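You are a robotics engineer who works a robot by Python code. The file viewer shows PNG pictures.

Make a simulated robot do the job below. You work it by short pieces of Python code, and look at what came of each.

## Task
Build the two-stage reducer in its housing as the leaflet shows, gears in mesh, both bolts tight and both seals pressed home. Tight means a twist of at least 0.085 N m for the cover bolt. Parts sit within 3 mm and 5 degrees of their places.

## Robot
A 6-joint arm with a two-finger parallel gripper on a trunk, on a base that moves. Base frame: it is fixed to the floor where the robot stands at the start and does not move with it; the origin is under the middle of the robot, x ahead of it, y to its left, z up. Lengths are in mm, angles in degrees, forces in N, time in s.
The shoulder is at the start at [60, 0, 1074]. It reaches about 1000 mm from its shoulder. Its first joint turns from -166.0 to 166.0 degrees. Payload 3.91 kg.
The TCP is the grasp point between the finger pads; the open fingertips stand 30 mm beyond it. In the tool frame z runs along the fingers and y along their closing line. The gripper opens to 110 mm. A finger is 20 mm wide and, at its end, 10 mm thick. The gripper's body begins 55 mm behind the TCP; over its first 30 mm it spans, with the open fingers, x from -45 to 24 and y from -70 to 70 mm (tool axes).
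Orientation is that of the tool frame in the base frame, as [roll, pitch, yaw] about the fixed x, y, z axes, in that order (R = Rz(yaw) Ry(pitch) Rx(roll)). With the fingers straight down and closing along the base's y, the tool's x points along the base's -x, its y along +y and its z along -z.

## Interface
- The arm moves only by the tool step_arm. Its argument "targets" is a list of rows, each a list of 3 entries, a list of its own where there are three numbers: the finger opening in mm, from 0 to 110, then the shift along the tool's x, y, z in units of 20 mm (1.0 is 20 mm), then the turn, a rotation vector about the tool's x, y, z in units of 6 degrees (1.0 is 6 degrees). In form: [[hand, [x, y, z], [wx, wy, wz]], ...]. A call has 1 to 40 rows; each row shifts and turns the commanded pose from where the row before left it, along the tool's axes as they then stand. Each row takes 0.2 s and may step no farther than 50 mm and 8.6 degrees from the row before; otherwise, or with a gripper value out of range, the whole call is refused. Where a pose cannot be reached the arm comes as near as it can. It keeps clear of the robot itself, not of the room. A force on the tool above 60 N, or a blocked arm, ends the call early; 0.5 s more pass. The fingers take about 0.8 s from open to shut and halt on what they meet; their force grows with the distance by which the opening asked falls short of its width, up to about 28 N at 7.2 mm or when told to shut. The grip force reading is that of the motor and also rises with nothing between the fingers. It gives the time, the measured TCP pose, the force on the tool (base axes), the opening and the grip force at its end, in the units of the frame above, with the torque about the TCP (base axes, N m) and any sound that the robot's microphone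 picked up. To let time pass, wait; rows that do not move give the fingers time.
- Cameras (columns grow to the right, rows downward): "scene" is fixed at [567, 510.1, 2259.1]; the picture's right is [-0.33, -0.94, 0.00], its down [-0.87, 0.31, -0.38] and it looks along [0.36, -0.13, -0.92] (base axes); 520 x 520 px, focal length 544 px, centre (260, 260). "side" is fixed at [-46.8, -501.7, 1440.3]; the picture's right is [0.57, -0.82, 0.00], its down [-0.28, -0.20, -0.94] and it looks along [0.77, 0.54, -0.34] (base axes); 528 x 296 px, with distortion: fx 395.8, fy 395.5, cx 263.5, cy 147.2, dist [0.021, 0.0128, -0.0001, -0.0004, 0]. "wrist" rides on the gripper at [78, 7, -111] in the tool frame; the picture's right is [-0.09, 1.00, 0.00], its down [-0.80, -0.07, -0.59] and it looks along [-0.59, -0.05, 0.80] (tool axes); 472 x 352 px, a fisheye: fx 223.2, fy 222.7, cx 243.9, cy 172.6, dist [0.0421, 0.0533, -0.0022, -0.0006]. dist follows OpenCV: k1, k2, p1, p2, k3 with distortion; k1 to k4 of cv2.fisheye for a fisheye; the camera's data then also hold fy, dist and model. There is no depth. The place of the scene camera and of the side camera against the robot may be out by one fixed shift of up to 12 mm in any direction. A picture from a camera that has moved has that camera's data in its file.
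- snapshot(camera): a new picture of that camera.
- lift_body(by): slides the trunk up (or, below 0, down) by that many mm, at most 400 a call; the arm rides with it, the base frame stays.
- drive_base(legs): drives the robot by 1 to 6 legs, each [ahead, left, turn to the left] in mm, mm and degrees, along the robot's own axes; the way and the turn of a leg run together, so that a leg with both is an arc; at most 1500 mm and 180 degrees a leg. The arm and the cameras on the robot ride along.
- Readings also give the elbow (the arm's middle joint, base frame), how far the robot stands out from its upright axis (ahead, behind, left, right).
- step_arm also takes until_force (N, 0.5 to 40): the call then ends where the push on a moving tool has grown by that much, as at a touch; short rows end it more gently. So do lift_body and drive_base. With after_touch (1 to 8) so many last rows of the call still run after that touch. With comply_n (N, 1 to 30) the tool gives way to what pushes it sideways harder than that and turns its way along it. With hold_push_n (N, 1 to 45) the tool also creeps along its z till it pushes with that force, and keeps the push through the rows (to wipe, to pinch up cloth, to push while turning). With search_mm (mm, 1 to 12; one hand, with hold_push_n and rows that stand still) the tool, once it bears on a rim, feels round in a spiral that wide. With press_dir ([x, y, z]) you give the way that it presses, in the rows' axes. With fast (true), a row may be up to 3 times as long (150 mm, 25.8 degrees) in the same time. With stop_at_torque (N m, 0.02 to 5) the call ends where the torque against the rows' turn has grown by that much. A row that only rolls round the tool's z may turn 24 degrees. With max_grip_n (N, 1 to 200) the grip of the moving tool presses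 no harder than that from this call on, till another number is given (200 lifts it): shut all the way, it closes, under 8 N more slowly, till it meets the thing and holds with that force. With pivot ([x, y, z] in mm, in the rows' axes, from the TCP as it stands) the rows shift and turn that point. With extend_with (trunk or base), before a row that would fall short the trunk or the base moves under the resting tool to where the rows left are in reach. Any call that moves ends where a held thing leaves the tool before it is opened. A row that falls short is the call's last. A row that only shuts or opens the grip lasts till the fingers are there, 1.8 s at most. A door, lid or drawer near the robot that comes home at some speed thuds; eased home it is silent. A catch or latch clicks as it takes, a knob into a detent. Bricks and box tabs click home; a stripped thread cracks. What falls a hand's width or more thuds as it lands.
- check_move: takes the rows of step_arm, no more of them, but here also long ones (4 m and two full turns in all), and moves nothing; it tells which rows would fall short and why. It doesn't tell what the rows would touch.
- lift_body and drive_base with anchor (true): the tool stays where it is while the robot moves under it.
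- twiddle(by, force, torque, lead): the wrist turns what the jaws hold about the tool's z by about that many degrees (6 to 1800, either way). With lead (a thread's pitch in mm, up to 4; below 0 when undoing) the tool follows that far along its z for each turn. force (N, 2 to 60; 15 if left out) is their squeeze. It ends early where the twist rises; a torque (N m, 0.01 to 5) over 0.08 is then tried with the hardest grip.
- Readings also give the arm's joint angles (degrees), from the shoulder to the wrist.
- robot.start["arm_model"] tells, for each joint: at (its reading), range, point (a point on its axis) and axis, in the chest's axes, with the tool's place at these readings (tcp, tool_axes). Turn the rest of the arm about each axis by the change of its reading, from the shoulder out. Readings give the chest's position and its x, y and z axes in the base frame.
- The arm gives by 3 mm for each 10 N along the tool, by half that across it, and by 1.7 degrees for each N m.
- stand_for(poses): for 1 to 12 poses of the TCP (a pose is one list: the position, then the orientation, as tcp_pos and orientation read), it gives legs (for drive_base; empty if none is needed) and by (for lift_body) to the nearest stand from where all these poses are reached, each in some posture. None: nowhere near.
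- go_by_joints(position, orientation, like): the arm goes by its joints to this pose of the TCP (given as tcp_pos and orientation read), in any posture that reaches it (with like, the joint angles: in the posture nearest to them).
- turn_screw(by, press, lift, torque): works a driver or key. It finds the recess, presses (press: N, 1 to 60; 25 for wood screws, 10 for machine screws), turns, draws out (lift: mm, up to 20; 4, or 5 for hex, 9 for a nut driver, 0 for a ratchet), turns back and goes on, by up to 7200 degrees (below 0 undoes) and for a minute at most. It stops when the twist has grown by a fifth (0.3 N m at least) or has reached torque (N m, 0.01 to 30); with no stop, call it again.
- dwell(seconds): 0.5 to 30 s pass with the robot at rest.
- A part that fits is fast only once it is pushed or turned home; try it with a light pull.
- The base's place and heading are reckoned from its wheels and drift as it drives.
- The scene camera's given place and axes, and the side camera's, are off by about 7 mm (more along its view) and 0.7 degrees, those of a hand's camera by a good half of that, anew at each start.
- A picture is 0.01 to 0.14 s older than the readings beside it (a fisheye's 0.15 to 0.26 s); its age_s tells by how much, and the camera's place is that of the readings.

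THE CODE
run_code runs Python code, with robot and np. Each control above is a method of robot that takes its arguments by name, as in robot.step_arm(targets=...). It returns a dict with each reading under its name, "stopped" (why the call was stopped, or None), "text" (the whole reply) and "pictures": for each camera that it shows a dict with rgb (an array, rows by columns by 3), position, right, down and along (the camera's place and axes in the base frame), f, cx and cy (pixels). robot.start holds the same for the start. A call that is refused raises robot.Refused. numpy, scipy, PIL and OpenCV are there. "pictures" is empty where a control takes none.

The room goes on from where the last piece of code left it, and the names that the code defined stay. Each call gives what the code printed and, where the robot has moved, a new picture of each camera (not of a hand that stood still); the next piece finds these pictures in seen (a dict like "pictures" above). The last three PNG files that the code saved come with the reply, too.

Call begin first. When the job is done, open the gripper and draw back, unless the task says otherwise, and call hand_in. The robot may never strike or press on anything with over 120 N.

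Request:
begin()

```text
The code runs in /workdir/runs/start0.
time: 0.0
tcp_pos: [-41.6, 437.0, 1177.8]
orientation: [-180.0, 0.2, 180.0]
ft_force: [0.2, -0.3, 1.1]
torque: [0.0, 0.0, -0.02]
grip_width: 110.0
grasp_force: 0.1
joint angles: [-111.3, 19.6, 0.0, 80.6, 0.0, 79.8, 111.3]
elbow: [24.8, 90.7, 1495.6]
trunk travel left (down, up): [-489.0, 51.0]
robot x, y, heading: [0.4, 3.1, -0.2]
stands out: [280.0, 280.0, 508.0, 280.0]
chest position: [-0.5, 2.6, 1074.6]
chest axes: [[1.0, 0.0, 0.0009], [0.0, 1.0, -0.0012], [-0.0009, 0.0012, 1.0]]
at 0 s; pictures: scene, wrist, side
```

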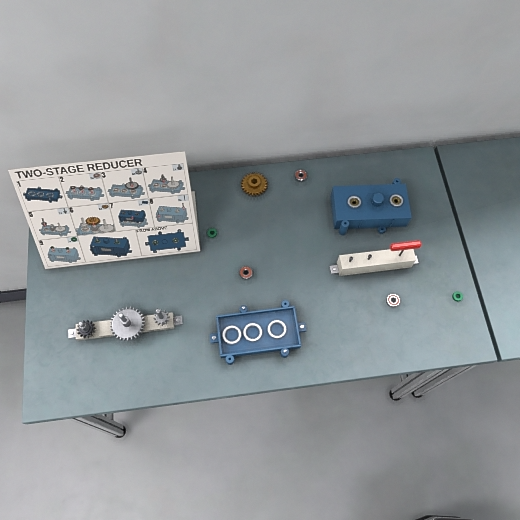

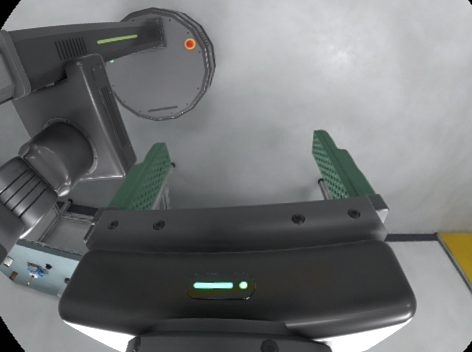

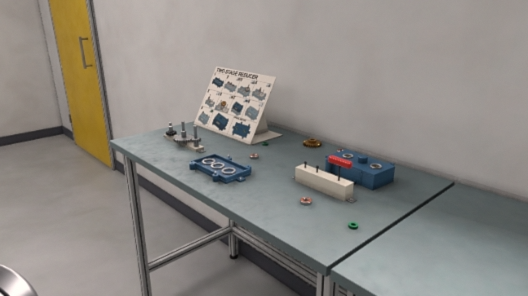

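```python
import numpy as np, cv2
from PIL import Image
print(robot.start.keys())
for k,v in robot.start.items():
    if k not in('pictures',): print(k,v)
for k,v in robot.start['pictures'].items():
    print(k,{a:b for a,b in v.items() if a!='rgb'}, v['rgb'].shape)
im=robot.start['pictures']['scene']['rgb']
Image.fromarray(im[140:280,0:220]).resize((1320,840),Image.LANCZOS).save('a.png')
Image.fromarray(im[150:380,40:490]).resize((1350,690),Image.LANCZOS).save('b.png')
im=robot.start['pictures']['side']['rgb']
Image.fromarray(im[50:250,130:430]).resize((1350,900),Image.LANCZOS).save('c.png')
```

```text
dict_keys(['stopped', 'text', 'time', 'tcp_pos', 'orientation', 'ft_force', 'torque', 'grip_width', 'grasp_force', 'joint angles', 'elbow', 'trunk travel left (down, up)', 'robot x, y, heading', 'stands out', 'chest position', 'chest axes', 'pictures', 'arm_model'])
stopped None
text time: 0.0
tcp_pos: [-41.6, 437.0, 1177.8]
orientation: [-180.0, 0.2, 180.0]
ft_force: [0.2, -0.3, 1.1]
torque: [0.0, 0.0, -0.02]
grip_width: 110.0
grasp_force: 0.1
joint angles: [-111.3, 19.6, 0.0, 80.6, 0.0, 79.8, 111.3]
elbow: [24.8, 90.7, 1495.6]
trunk travel left (down, up): [-489.0, 51.0]
robot x, y, heading: [0.4, 3.1, -0.2]
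stands out: [280.0, 280.0, 508.0, 280.0]
chest position: [-0.5, 2.6, 1074.6]
chest axes: [[1.0, 0.0, 0.0009], [0.0, 1.0, -0.0012], [-0.0009, 0.0012, 1.0]]
time 0.0
tcp_pos [-41.6, 437.0, 1177.8]
orientation [-180.0, 0.2, 180.0]
ft_force [0.2, -0.3, 1.1]
torque [0.0, 0.0, -0.02]
grip_width 110.0
grasp_force 0.1
joint angles [-111.3, 19.6, 0.0, 80.6, 0.0, 79.8, 111.3]
elbow [24.8, 90.7, 1495.6]
trunk travel left (down, up) [-489.0, 51.0]
robot x, y, heading [0.4, 3.1, -0.2]
stands out [280.0, 280.0, 508.0, 280.0]
chest position [-0.5, 2.6, 1074.6]
chest axes [[1.0, 0.0, 0.0009], [0.0, 1.0, -0.0012], [-0.0009, 0.0012, 1.0]]
arm_model {'at': [-111.34, 19.64, 0.0, 80.59, -0.01, 79.76, 111.34], 'range': [[-164.0, 164.0], [-84.0, 118.0], [0.0, 0.0], [2.0, 152.0], [-164.0, 164.0], [-115.0, 115.0], [-172.0, 172.0]], 'point': [[60.8, -1.1, -179.9], [61.0, -1.3, 0.1], [45.3, 38.9, 121.6], [25.9, 88.9, 422.0], [-12.2, 186.3, 352.5], [-39.3, 434.5, 309.3], [-39.4, 434.6, 239.3]], 'axis': [[-0.0009, 0.0012, -1.0], [-0.9314, -0.364, 0.0004], [0.0, 0.0, 0.0], [-0.9314, -0.364, 0.0004], [-0.3583, 0.9168, -0.1762], [-0.9314, -0.364, 0.0002], [-0.0008, 0.0014, -1.0]], 'slides': [False, False, False, False, False, False, False], 'tcp': [-39.5, 434.7, 104.3], 'tool_axes': [[-1.0, 0.0, 0.0008], [0.0, 1.0, 0.0014], [-0.0008, 0.0014, -1.0]]}
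scene {'position': array([ 567. ,  510.1, 2259.1]), 'right': array([-0.3341, -0.9425,  0.    ]), 'down': array([-0.8711,  0.3088, -0.382 ]), 'along': array([ 0.36  , -0.1276, -0.9242]), 'f': 544.2, 'cx': 260.0, 'cy': 260.0, 'age_s': 0.106} (520, 520, 3)
wrist {'position': array([-118.3,  443. , 1286.7]), 'right': array([ 0.0887,  0.996 , -0.0013]), 'down': array([ 0.8014, -0.0706,  0.594 ]), 'along': array([ 0.5916, -0.0537, -0.8045]), 'f': 223.2, 'cx': 243.9, 'cy': 172.6, 'fy': 222.7, 'dist': array([ 0.0421,  0.0533, -0.0022, -0.0006]), 'model': 'fisheye', 'age_s': 0.176} (352, 472, 3)
side {'position': array([ -46.8, -501.7, 1440.3]), 'right': array([ 0.5716, -0.8205,  0.    ]), 'down': array([-0.2822, -0.1966, -0.939 ]), 'along': array([ 0.7704,  0.5368, -0.344 ]), 'f': 395.8, 'cx': 263.5, 'cy': 147.2, 'fy': 395.5, 'dist': array([ 0.021 ,  0.0128, -0.0001, -0.0004,  0.    ]), 'model': 'radial', 'age_s': 0.08} (296, 528, 3)
at 0 s; pictures: a.png, b.png, c.png
```

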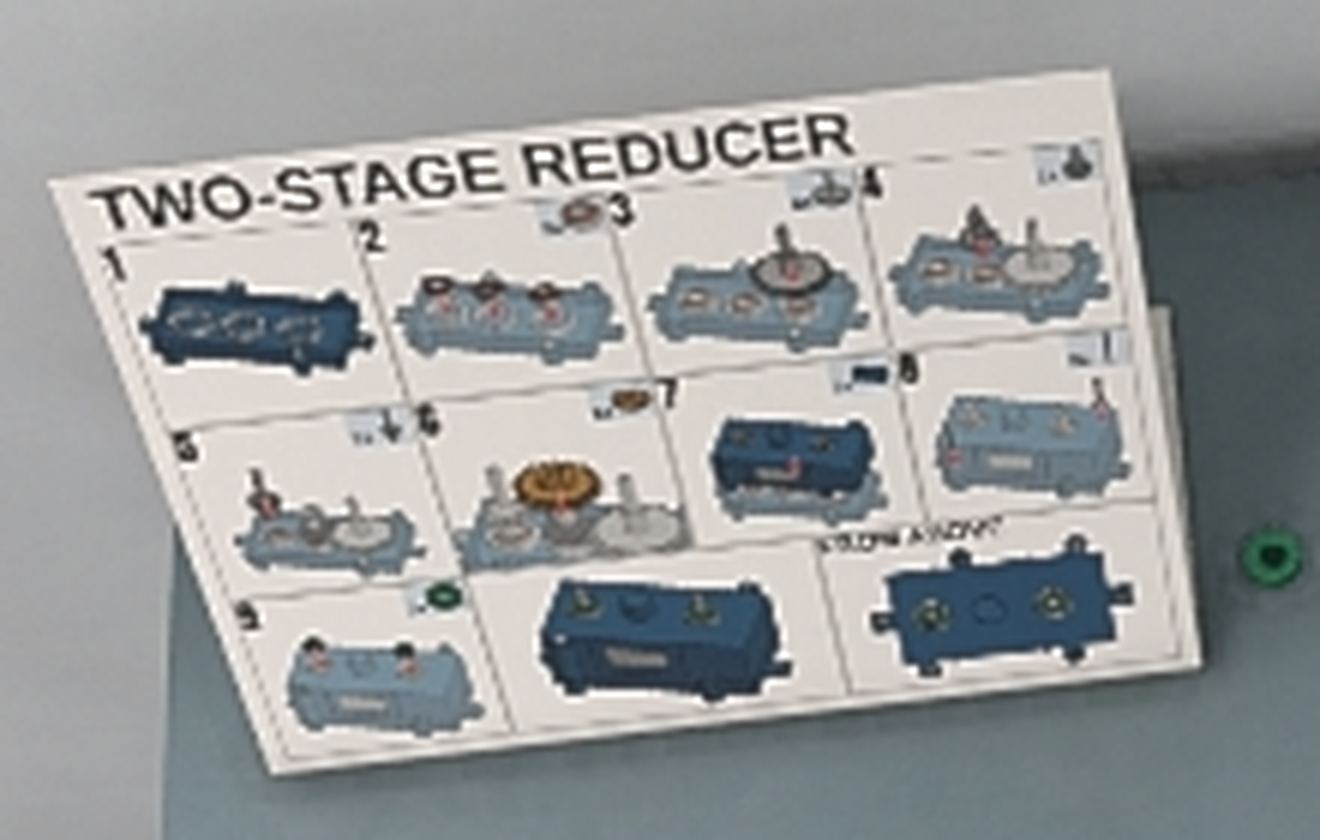

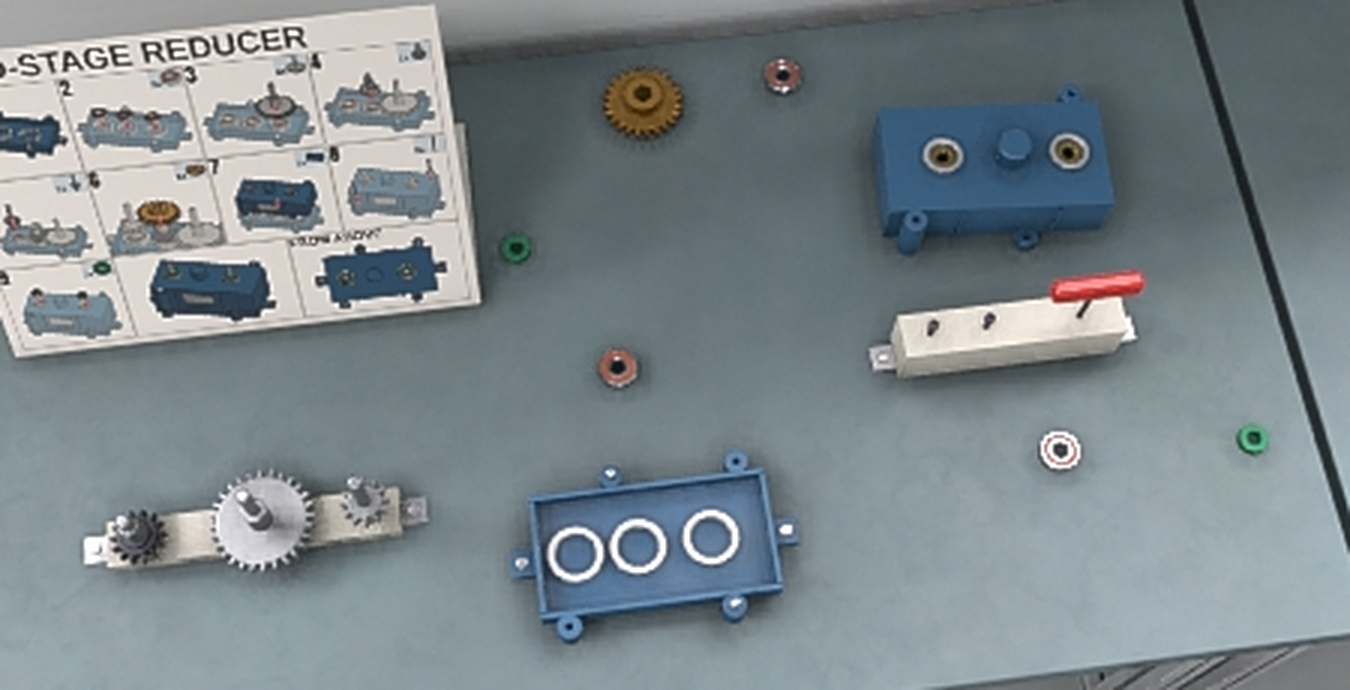

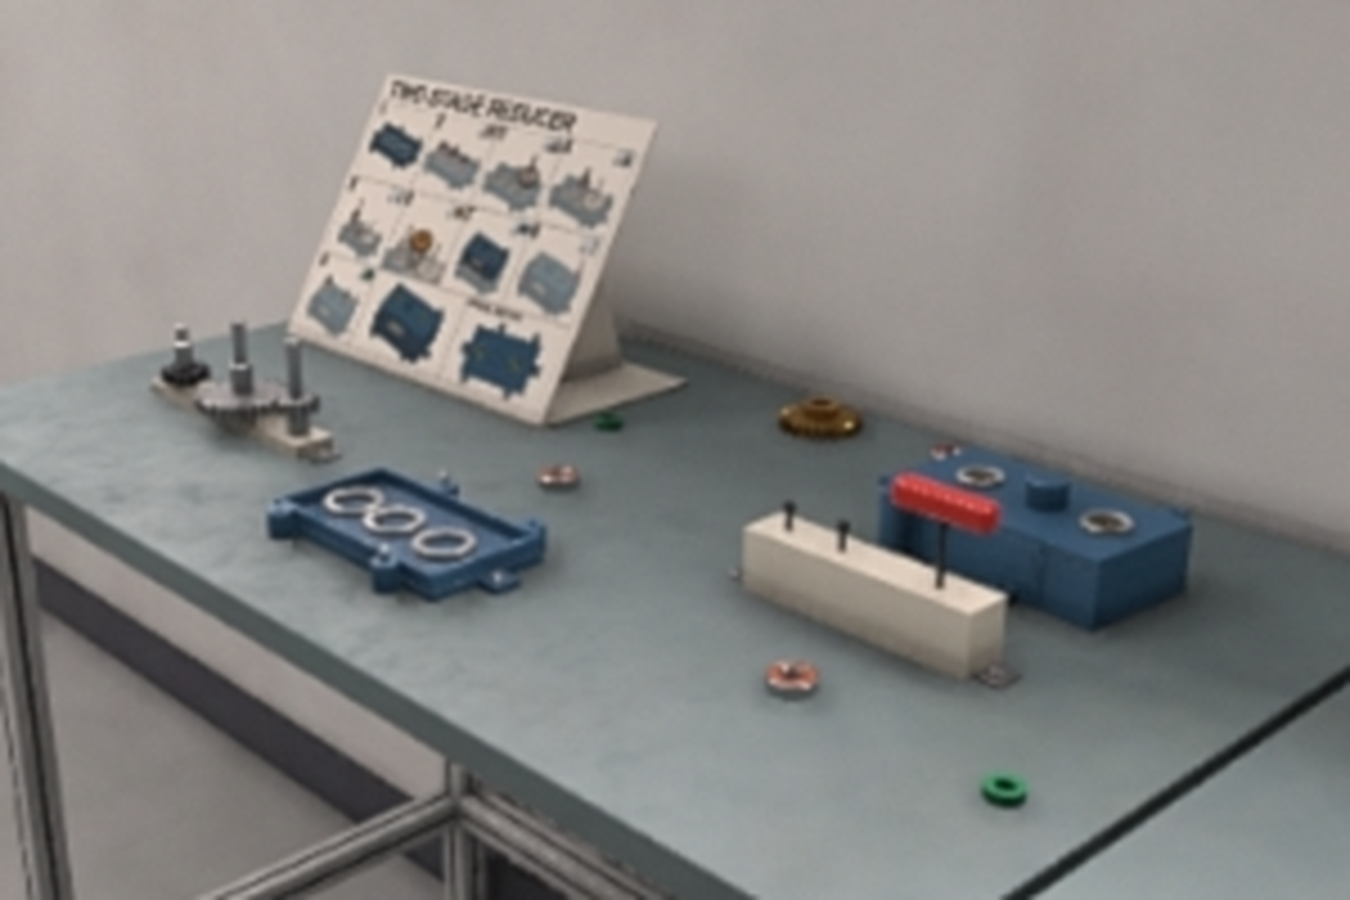

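```python
from scipy.spatial.transform import Rotation as Rot
from scipy.optimize import least_squares
np.set_printoptions(precision=2,suppress=True,linewidth=150)
def Kof(c): return np.array([[c['f'],0,c['cx']],[0,c.get('fy',c['f']),c['cy']],[0,0,1.]])
def Rc(c): return np.stack([c['right'],c['down'],c['along']],1)
def ray(c,u,v):
    p=np.array([[[u,v]]],float); K=Kof(c)
    m=c.get('model')
    if m=='fisheye': q=cv2.fisheye.undistortPoints(p,K,np.array(c['dist'],float))[0,0]
    elif m=='radial': q=cv2.undistortPoints(p,K,np.array(c['dist'],float))[0,0]
    else: q=np.array([(u-K[0,2])/K[0,0],(v-K[1,2])/K[1,1]])
    d=Rc(c)@np.array([q[0],q[1],1.]); return np.array(c['position'],float),d/np.linalg.norm(d)
def proj(c,P):
    P=np.atleast_2d(np.array(P,float)); q=(P-c['position'])@Rc(c); K=Kof(c); m=c.get('model')
    if m=='fisheye':
        r=np.hypot(q[:,0],q[:,1])+1e-12; th=np.arctan2(r,q[:,2]); k=c['dist']
        td=th*(1+k[0]*th**2+k[1]*th**4+k[2]*th**6+k[3]*th**8)
        x=q[:,0]/r*td;y=q[:,1]/r*td
    else:
        x=q[:,0]/q[:,2];y=q[:,1]/q[:,2]
        if m=='radial':
            k=c['dist'];r2=x*x+y*y;s=1+k[0]*r2+k[1]*r2*r2;x=x*s;y=y*s
    return np.stack([K[0,0]*x+K[0,2],K[1,1]*y+K[1,2]],1)
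def onz(c,u,v,z):
    o,d=ray(c,u,v); return o+d*(z-o[2])/d[2]
def tri(rays):
    A=np.zeros((3,3));b=np.zeros(3)
    for o,d in rays:
        M=np.eye(3)-np.outer(d,d);A+=M;b+=M@o
    p=np.linalg.solve(A,b)
    return p,[np.linalg.norm(np.cross(p-o,d)) for o,d in rays]
S=robot.start['pictures']['scene'];D=robot.start['pictures']['side']
def sb(x,y): return (40+(x+.5)/3-.5,150+(y+.5)/3-.5)
def sc(x,y): return (130+(x+.5)/4.5-.5,50+(y+.5)/4.5-.5)
pts={'seal1':((515,247),(608,421)),'seal2':((1252,438),(1003,788)),'b1':((618,367),(559,474)),'b2':((1060,450),(792,675)),'b3':((782,75),(945,450)),
'gear':((641,93),(823,403)),'ring1':((576,553),(351,500)),'ring2':((638,546),(394,518)),'ring3':((711,537),(443,543)),
'cov1':((942,155),(980,475)),'cov2':((1068,151),(1106,521)),'bolt1':((934,324),(790,506)),'bolt2':((990,317),(843,525)),'key':((1097,286),(946,502)),
'shA':((124,522),(181,328)),'shB':((243,496),(238,325)),'shC':((351,483),(293,341)),'leafBR':((481,303),(541,425)),'leafBL':((16,356),(288,333)),'leafTR':((434,5),(657,121))}
P0={}
for k,(a,b) in pts.items():
    p,e=tri([ray(S,*sb(*a)),ray(D,*sc(*b))]);P0[k]=p;print(k,p,np.round(e,1))
for uv in [(23,422),(497,360),(435,147),(28,240),(250,392)]:
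    print(uv,onz(S,*uv,P0['seal2'][2]-5))
```

```text
seal1 [1244.64  408.74  873.8 ] [14.9 14.9]
seal2 [ 841.56 -157.83  873.38] [14.2 14.2]
b1 [1095.86  357.34  879.33] [15. 15.]
b2 [888.38  11.68 878.08] [14.1 14.1]
b3 [1330.63  105.13  881.62] [15.3 15.3]
gear [1354.16  242.43  891.43] [17.6 17.6]
ring1 [940.11 451.15 887.28] [11.6 11.6]
ring2 [929.42 397.42 887.06] [13.4 13.4]
ring3 [915.89 335.07 885.46] [13.1 13.1]
cov1 [1175.78    8.7   928.38] [16.1 16.1]
cov2 [1140.65 -104.36  928.14] [16.7 16.7]
bolt1 [1017.86   88.01  938.26] [14.2 14.2]
bolt2 [1007.23   38.79  938.55] [14.2 14.2]
key [988.95 -45.71 981.46] [14.7 14.7]
shA [1078.7   799.31  941.57] [13.6 13.6]
shB [1057.72  696.6   966.85] [13.3 13.3]
shC [1038.16  608.57  971.  ] [14.5 14.5]
leafBR [1201.16  455.68  873.14] [15.3 15.3]
leafBL [1294.74  874.03  869.59] [15. 15.]
leafTR [1345.76  422.38 1139.51] [14.6 14.6]
(23, 422) [ 896.87 1012.28  868.38]
(497, 360) [ 643.12 -163.05  868.38]
(435, 147) [1280.47 -304.37  868.38]
(28, 240) [1383.63  911.73  868.38]
(250, 392) [778.78 461.71 868.38]
at 0 s; pictures: none, as the robot has not moved
```

```python
def RofO(o): return Rot.from_euler('xyz',o,degrees=True).as_matrix()
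def OofR(R): return Rot.from_matrix(R).as_euler('xyz',degrees=True)
def Rdown(yaw,pitch=0):
    # yaw 0: camera on robot side (tool x = -base x); pitch>0 tips the fingers forward
    return Rot.from_euler('z',yaw,degrees=True).as_matrix()@Rot.from_euler('y',-pitch,degrees=True).as_matrix()@np.diag([-1.,1,-1])
H=-12.2
poses=[list(P0[k]+[0,0,25])+list(OofR(Rdown(H))) for k in ['seal1','seal2','b1','b2','b3','gear','ring1','ring3','cov1','shA','shC','key']]
r=robot.stand_for(poses=poses);print(r['text'])
r=robot.go_by_joints(position=[420,0,1200],orientation=list(OofR(Rdown(0))));print(r['text'])
```

```text
legs: [[750.0, 300.0, 0.0]]
by: -200.0
time: 4.4
tcp_pos: [419.5, -1.3, 1199.8]
orientation: [179.9, 0.1, 180.0]
ft_force: [-0.1, -0.9, -0.2]
torque: [0.01, 0.03, 0.0]
grip_width: 110.0
grasp_force: 0.0
joint angles: [-10.5, 7.3, 0.0, 91.1, 0.0, 81.6, 10.5]
elbow: [64.8, 0.8, 1507.8]
trunk travel left (down, up): [-489.0, 51.0]
robot x, y, heading: [0.4, 3.1, -0.2]
stands out: [465.0, 280.0, 280.0, 280.0]
chest position: [-0.4, 0.3, 1074.2]
chest axes: [[1.0, 0.0, -0.0003], [0.0, 1.0, -0.0001], [0.0003, 0.0001, 1.0]]
at 4 s; pictures: scene, wrist, side
```

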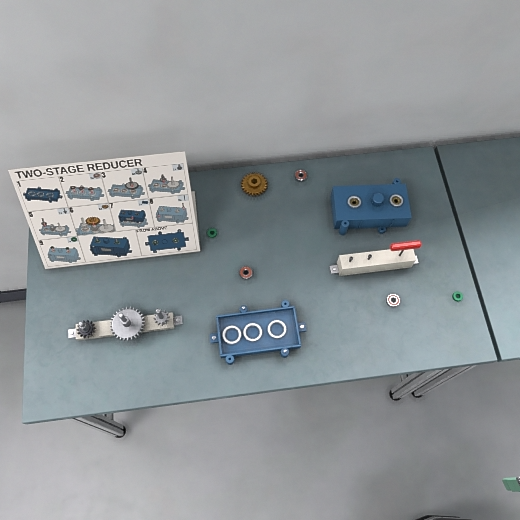

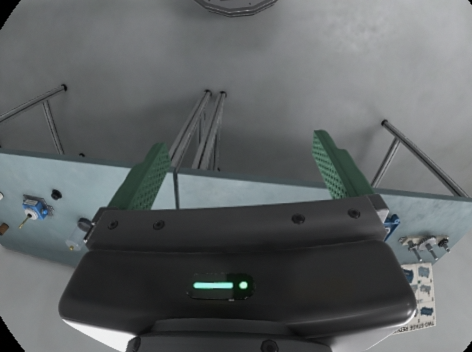

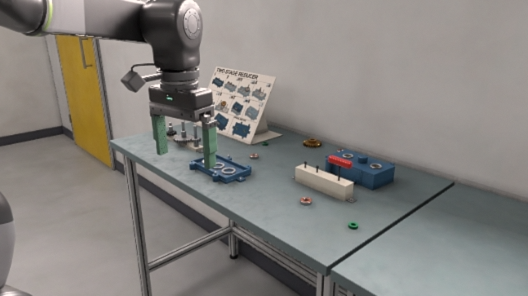

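```python
r=robot.drive_base(legs=[[0,415,0],[430,0,0],[0,0,-12]]);print(r['text'])
```

```text
time: 10.0
tcp_pos: [841.0, 312.3, 1199.1]
orientation: [179.9, -0.1, 166.9]
ft_force: [0.6, 0.4, 0.2]
torque: [0.02, 0.0, -0.02]
grip_width: 110.0
grasp_force: 0.0
joint angles: [-10.4, 7.3, 0.0, 91.1, 0.0, 81.5, 10.4]
elbow: [491.8, 392.6, 1508.3]
trunk travel left (down, up): [-489.0, 51.0]
robot x, y, heading: [426.0, 405.6, -12.8]
stands out: [465.0, 280.0, 280.0, 280.0]
chest position: [430.4, 406.9, 1074.5]
chest axes: [[0.9744, -0.2247, -0.0003], [0.2247, 0.9744, -0.0001], [0.0003, 0.0, 1.0]]
at 10 s; pictures: scene, wrist, side
```

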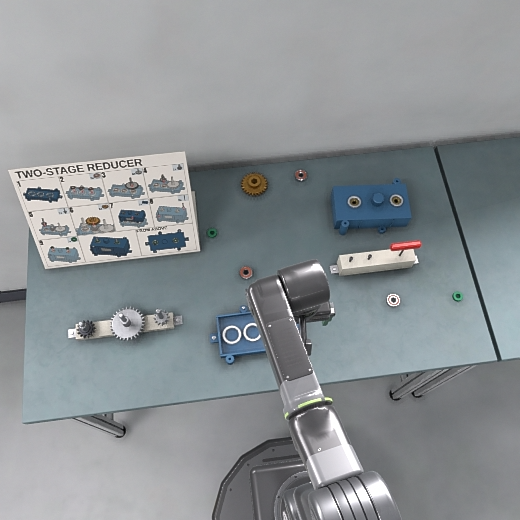

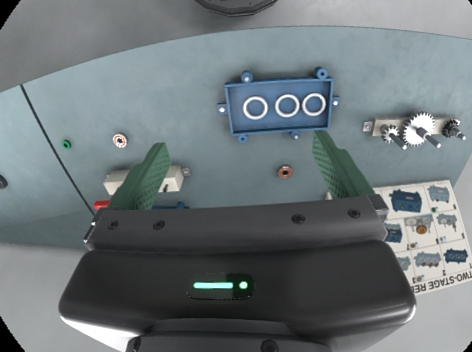

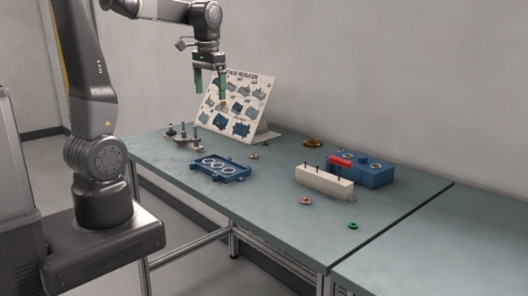

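```python
D=seen['side'];S1=seen['scene']
Image.fromarray(D['rgb'][100:296,0:260]).resize((1300,980),Image.LANCZOS).save('a.png')
n=np.array([np.cos(np.radians(-12.8)),np.sin(np.radians(-12.8)),0]);t=np.array([-n[1],n[0],0]);B=np.array([426,405.6,0])
for uv in [(164,223),(135,200),(50,265),(103,215)]:
    for z in (870,895):
        p=onz(D,*uv,z);print(uv,z,p,(p-B)@n,(p-B)@t)
for uv in [(23,422),(497,360),(250,392)]:
    p=onz(S,*uv,870);print((p-B)@n,(p-B)@t)
for k,p in P0.items(): print(k,round((p-B)@n),round((p-B)@t),round(p[2]))
```

```text
(164, 223) 870 [577.49 266.2  870.  ] 178.60612718312296 -102.37126177518687
(164, 223) 895 [550.12 232.54 895.  ] 159.37739712838652 -141.25999915291501
(135, 200) 870 [619.38 442.13 870.  ] 180.47846111272867 78.46806627249195
(135, 200) 895 [590.17 400.76 895.  ] 161.16765434706767 31.651951722763112
(50, 265) 870 [304.   340.41 870.  ] -104.52866281591356 -90.59636783414848
(50, 265) 895 [288.62 303.5  895.  ] -111.34573277951219 -130.00127625961647
(103, 215) 870 [509.23 441.96 870.  ] 73.1093756326089 53.89883927463396
(103, 215) 895 [484.86 400.6  895.  ] 58.50526207579074 8.15975554192505
324.5154748469632 695.2698440970223
337.4499198332502 -505.67016360730906
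331.32736499900415 132.87672072532462
seal1 798 184 874
seal2 530 -457 873
b1 664 101 879
b2 538 -282 878
b3 949 -93 882
gear 941 47 891
ring1 491 158 887
ring2 493 104 887
ring3 493 40 885
cov1 819 -221 928
cov2 810 -339 928
bolt1 648 -179 938
bolt2 648 -229 939
key 649 -315 981
shA 549 529 942
shB 552 424 967
shC 552 334 971
leafBR 745 221 873
leafBL 743 649 870
leafTR 893 220 1140
at 10 s; pictures: a.png
```

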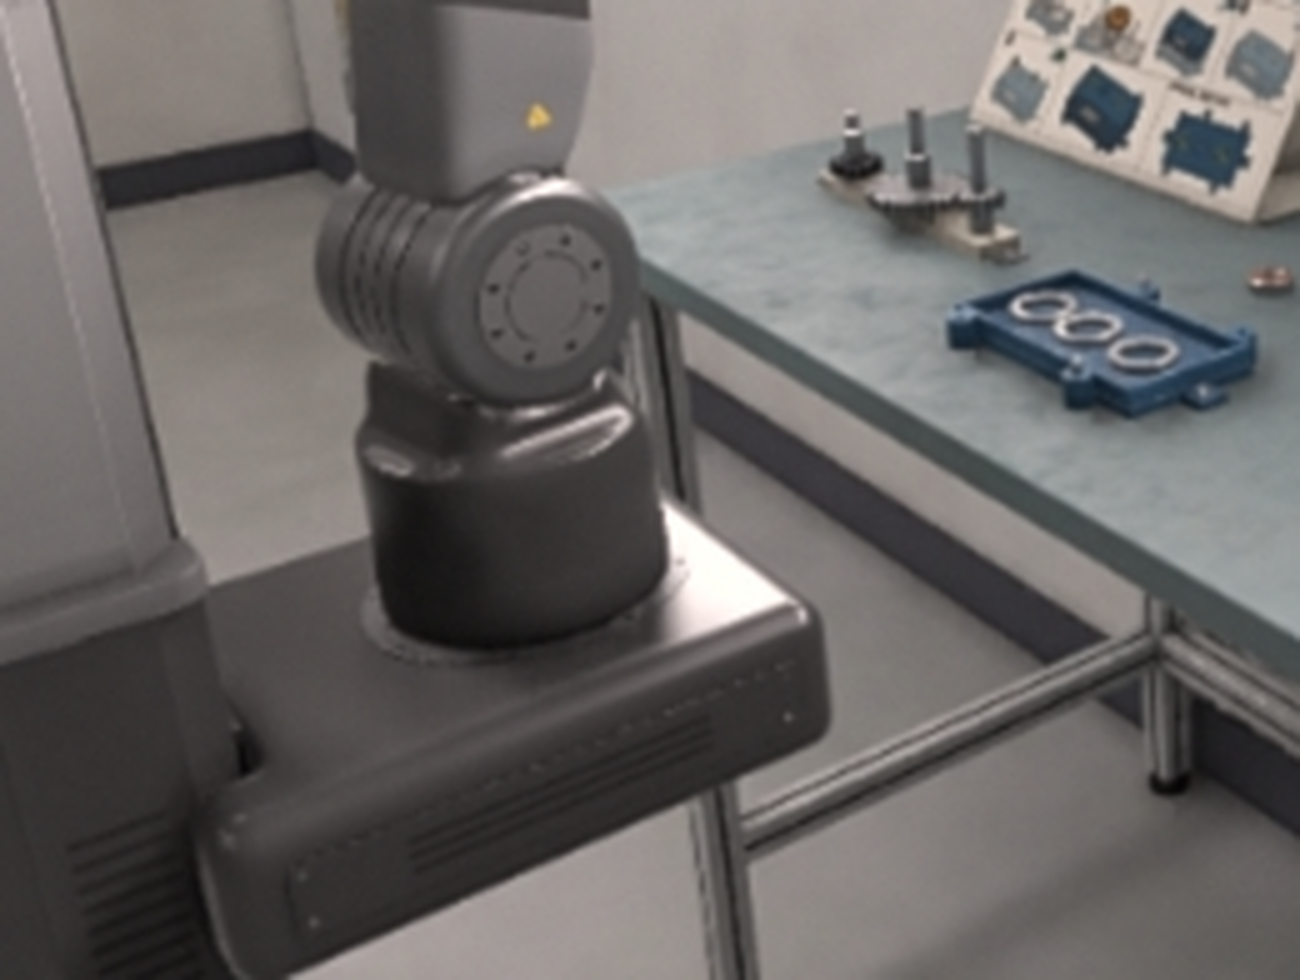

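```python
r=robot.drive_base(legs=[[115,0,0]]);print(r['text'])
```

```text
time: 11.6
tcp_pos: [950.5, 287.2, 1199.5]
orientation: [-180.0, -0.1, 166.9]
ft_force: [-0.6, -0.4, 0.2]
torque: [-0.04, 0.0, -0.01]
grip_width: 110.0
grasp_force: 0.2
joint angles: [-10.4, 7.3, 0.0, 91.1, -0.1, 81.5, 10.4]
elbow: [606.1, 368.4, 1509.7]
trunk travel left (down, up): [-489.0, 51.0]
robot x, y, heading: [539.4, 382.5, -13.0]
stands out: [466.0, 280.0, 280.0, 280.0]
chest position: [539.8, 382.1, 1073.8]
chest axes: [[0.9743, -0.2253, -0.0005], [0.2253, 0.9743, -0.0001], [0.0005, 0.0, 1.0]]
at 12 s; pictures: scene, wrist, side
```

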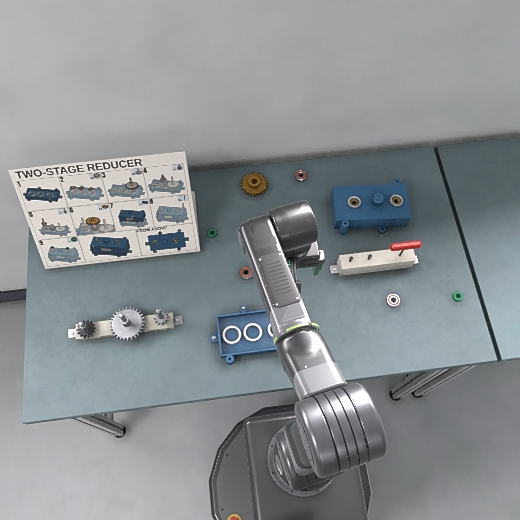

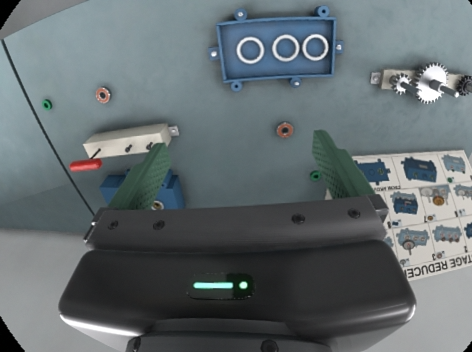

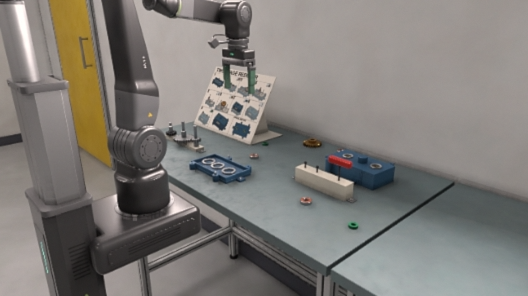

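```python
H=-12.4
RW=Rot.from_euler('z',H,degrees=True).as_matrix();OW=np.array([539.4,382.5,0.])
def W2B(p): return OW+np.array(p,float)@RW.T
def B2W(p): return (np.array(p,float)-OW)@RW
def RD(yaw=0,pitch=0): return Rdown(yaw,pitch)   # in work frame
class St: pass
st=St();st.r=r;st.grip=110
def pose(r=None):
    r=r or st.r
    return B2W(r['tcp_pos']),RW.T@RofO(r['orientation'])
def camW(c):
    c=dict(c);c['position']=B2W(c['position'])
    for k in('right','down','along'): c[k]=RW.T@np.array(c[k])
    return c
def FW(r=None):
    r=r or st.r; return RW.T@np.array(r['ft_force']),RW.T@np.array(r['torque'])
def ypr(R):
    E=Rot.from_matrix(R@np.diag([-1.,1,-1])).as_euler('ZYX',degrees=True);return np.array([E[0],-E[1],E[2]])
def show(tag=''):
    p,R=pose();f,tq=FW();r=st.r
    extra=[l for l in r['text'].split('\n') if not any(l.startswith(k) for k in('time','tcp_pos','orientation','ft_force','torque','grip_width','grasp_force','joint angles','elbow','trunk travel','robot x','stands out','chest'))]
    print(tag,'p',p,'ypr',ypr(R),'F',f,'T',tq,'w',r.get('grip_width'),'gf',r.get('grasp_force'),'stop',r['stopped'],' | '.join(extra))
def mkrows(p0,R0,p1,R1,g,step=40,astep=7):
    rv=Rot.from_matrix(R0.T@R1).as_rotvec();ang=np.degrees(np.linalg.norm(rv))
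    N=int(max(1,np.ceil(np.linalg.norm(p1-p0)/step),np.ceil(ang/astep)))
    rows=[];R=R0.copy();dR=Rot.from_rotvec(rv/N).as_matrix()
    for i in range(N):
        rows.append([float(g),[float(x) for x in R.T@((p1-p0)/N)/20],[float(x) for x in np.degrees(rv/N)/6]]);R=R@dR
    return rows
def do(rows,**kw):
    st.r=robot.step_arm(targets=rows,**kw);return st.r
def move(p=None,R=None,g=None,step=40,astep=7,fix=0,quiet=False,**kw):
    p0,R0=pose();p=p0 if p is None else np.array(p,float);R=R0 if R is None else R
    if g is not None: st.grip=g
    rows=mkrows(p0,R0,p,R,st.grip,step,astep)
    while rows:
        do(rows[:40],**kw);rows=rows[40:]
        if st.r['stopped']: break
    for i in range(fix):
        if st.r['stopped']: break
        p0,R0=pose()
        if np.linalg.norm(p0-p)<0.2 and np.degrees(Rot.from_matrix(R0.T@R).magnitude())<0.15: break
        do(mkrows(p0,R0,p,R,st.grip))
    if not quiet or st.r['stopped']: show()
    return st.r
def chk(p,R):
    p0,R0=pose();return robot.check_move(targets=mkrows(p0,R0,np.array(p,float),R,st.grip,100,20))['text']
shots=[]
def snap(cam='wrist',wait=0.5):
    if wait: st.r=robot.dwell(seconds=wait)
    r=robot.snapshot(camera=cam);c=camW(r['pictures'][cam]);c['tcp']=pose();c['w']=st.r['grip_width'];shots.append(c);c['id']=len(shots)-1;return c
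def save(im,name,s=3,flip=False):
    im=np.ascontiguousarray(im[::-1,::-1] if flip else im)
    Image.fromarray(im).resize((int(im.shape[1]*s),int(im.shape[0]*s)),Image.LANCZOS).save(name)
def rect(c,o,ex,ey,w,h,res):
    # picture of plane: o top-left corner, ex right, ey down (unit), w,h mm, res px/mm
    xs=(np.arange(int(w*res))+.5)/res;ys=(np.arange(int(h*res))+.5)/res
    X,Y=np.meshgrid(xs,ys);P=np.array(o)+X[...,None]*np.array(ex)+Y[...,None]*np.array(ey)
    uv=proj(c,P.reshape(-1,3)).reshape(len(ys),len(xs),2).astype(np.float32)
    return cv2.remap(c['rgb'],uv[...,0],uv[...,1],cv2.INTER_CUBIC)
PW={k:B2W(v) for k,v in P0.items()}
for k,v in PW.items():print(k,v)
CAMT=np.array([78,7,-111.])
lup=PW['leafTR']-PW['leafBR'];lup[1]=0;print(np.linalg.norm(lup));lup/=np.linalg.norm(lup);ln=np.array([-lup[2],0,lup[0]])
LO=PW['leafBR'].copy()
def leafpose(l,h,d,pitch=38):
    c=np.array([LO[0],l,LO[2]])+lup*h+ln*d;R=RD(0,pitch);return c-R@CAMT,R
p,R=leafpose(435,150,290);print(p,chk(p,R))
```

```text
seal1 [683.15 177.07 873.8 ]
seal2 [ 411.14 -462.84  873.38]
b1 [548.88  94.92 879.33]
b2 [ 420.47 -287.23  878.08]
b3 [ 832.33 -100.99  881.62]
gear [825.84  38.16 891.43]
ring1 [376.62 153.1  887.28]
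ring2 [377.71  98.32 887.06]
ring3 [377.9   34.52 885.46]
cov1 [ 701.81 -228.42  928.38]
cov2 [ 691.78 -346.4   928.14]
bolt1 [ 530.53 -184.88  938.26]
bolt2 [ 530.72 -235.23  938.55]
key [ 531.01 -321.68  981.46]
shA [437.22 522.89 941.57]
shB [438.78 418.07 966.85]
shC [438.58 327.89 971.  ]
leafBR [630.61 213.58 873.14]
leafBL [632.17 642.27 869.59]
leafTR [ 778.99  212.11 1139.51]
304.91000928877764
[ 580.06  428.   1105.85] every row is in reach
at 12 s; pictures: scene, wrist, side
```

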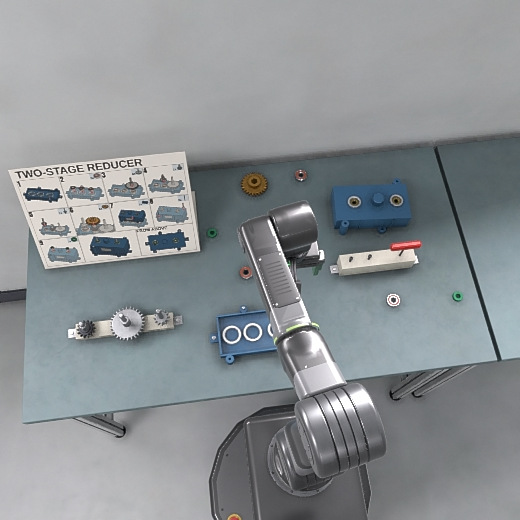

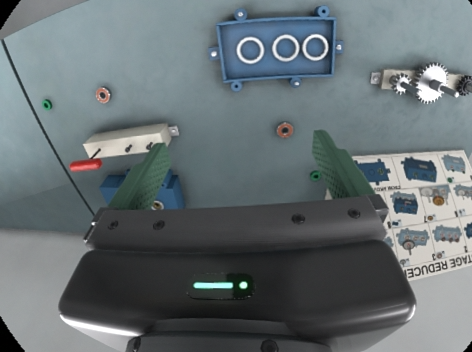

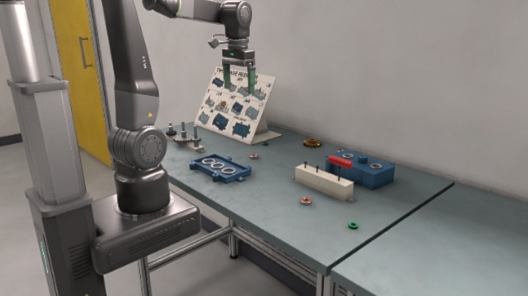

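```python
move(p,R)
c=snap()
def leafrect(c,l0,l1,h0,h1,res):
    o=np.array([LO[0],l1,LO[2]])+lup*h1
    return rect(c,o,[0,-1,0],-lup,l1-l0,h1-h0,res)
Image.fromarray(leafrect(c,180,680,-20,330,2.6)).save('a.png')
```

```text
p [ 578.6   429.36 1106.7 ] ypr [ 0.2 38.1 -0.4] F [ 0.23 -0.56 -0.3 ] T [0.01 0.   0.  ] w 110.0 gf 0.0 stop None joints allow a turn about the tool's z of: [90.0, -240.0]
at 16 s; pictures: scene, wrist, side, a.png
```

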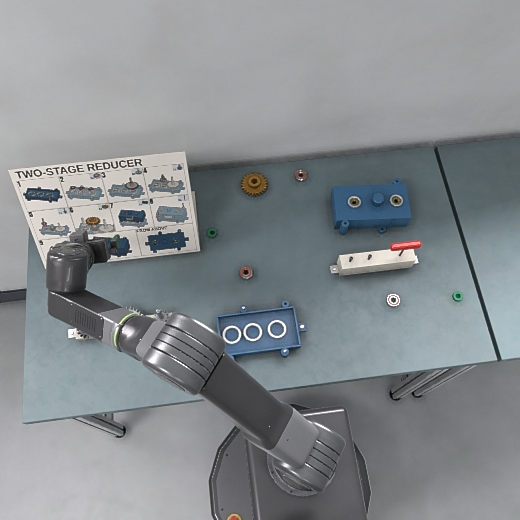

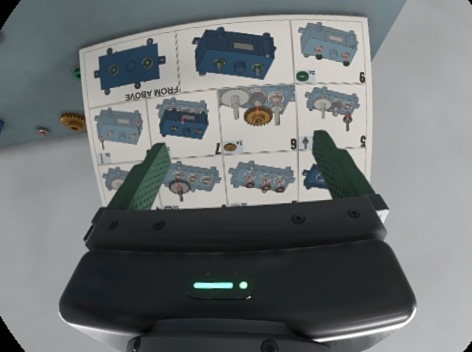

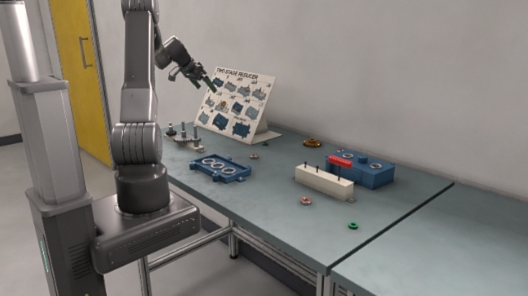

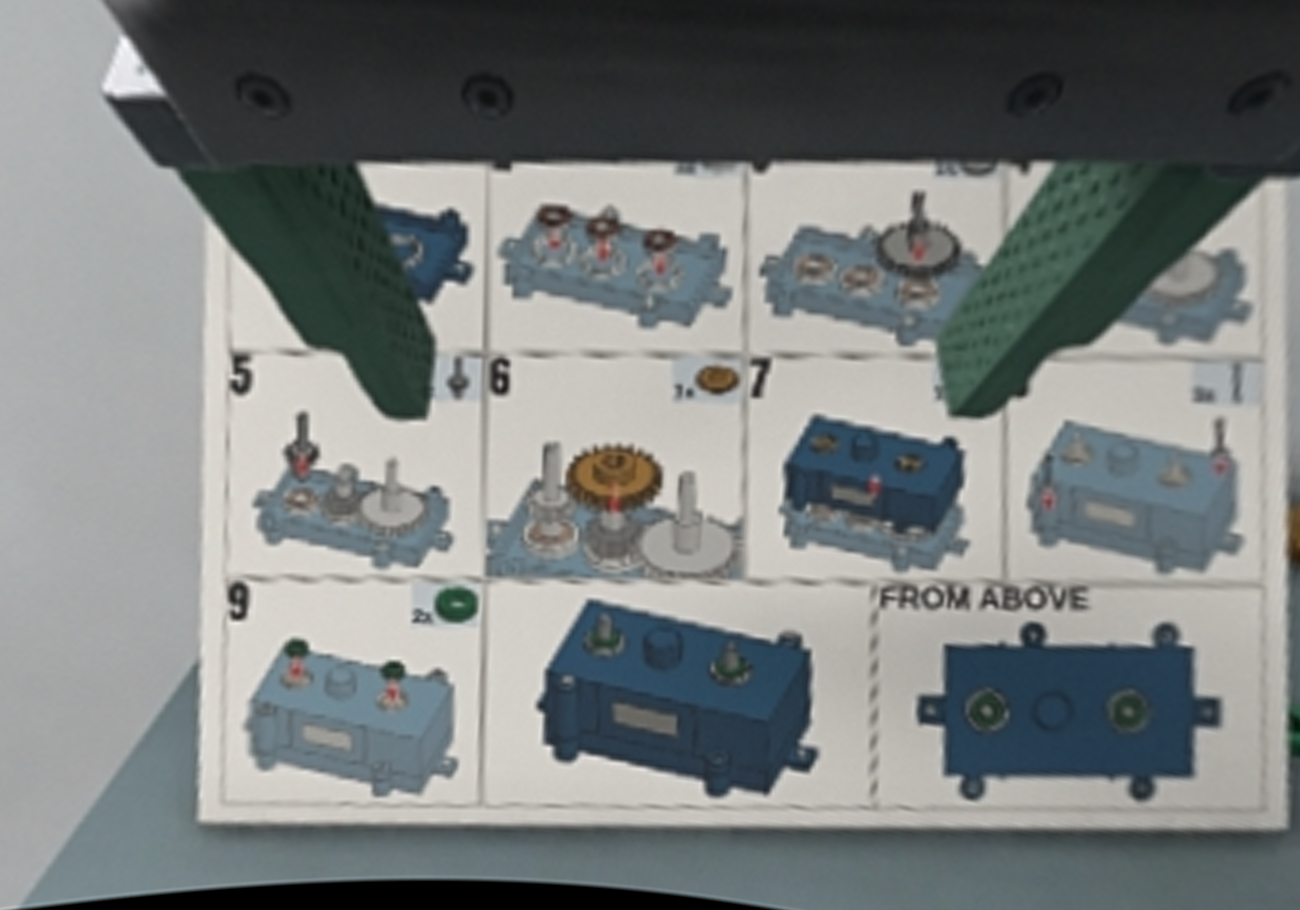

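```python
ims=[]
for l,h in [(500,215),(300,215),(300,130),(500,130)]:
    p,R=leafpose(l,h,205,34);move(p,R);c=snap()
    ims.append(leafrect(c,l-125,l+125,h-110,h+50,4))
Image.fromarray(np.vstack([ims[0],ims[1]])).save('a.png')
Image.fromarray(np.vstack([ims[3],ims[2]])).save('b.png')
```

```text
p [ 682.55  490.71 1112.2 ] ypr [ 0.2 33.9  0.3] F [ 0.36 -0.23 -0.5 ] T [-0.02 -0.   -0.01] w 110.0 gf 0.0 stop None joints allow a turn about the tool's z of: [110.0, -220.0]
 p [ 680.58  294.31 1110.1 ] ypr [-0.1 34.   0.2] F [ 0.37 -0.74  0.2 ] T [ 0.    0.   -0.01] w 110.0 gf 0.0 stop None joints allow a turn about the tool's z of: [120.0, -220.0]
 p [ 642.27  291.11 1038.5 ] ypr [ 0.  34.   0.1] F [ 0.9  0.1 -0.7] T [-0.03 -0.02  0.  ] w 110.0 gf 0.0 stop None joints allow a turn about the tool's z of: [100.0, -240.0]
 p [ 640.51  496.11 1038.4 ] ypr [ 0.2 33.7 -0.2] F [-0.52  0.5  -0.4 ] T [-0.05 -0.    0.04] w 110.0 gf 0.1 stop None joints allow a turn about the tool's z of: [100.0, -240.0]
at 23 s; pictures: scene, wrist, side, a.png, b.png
```

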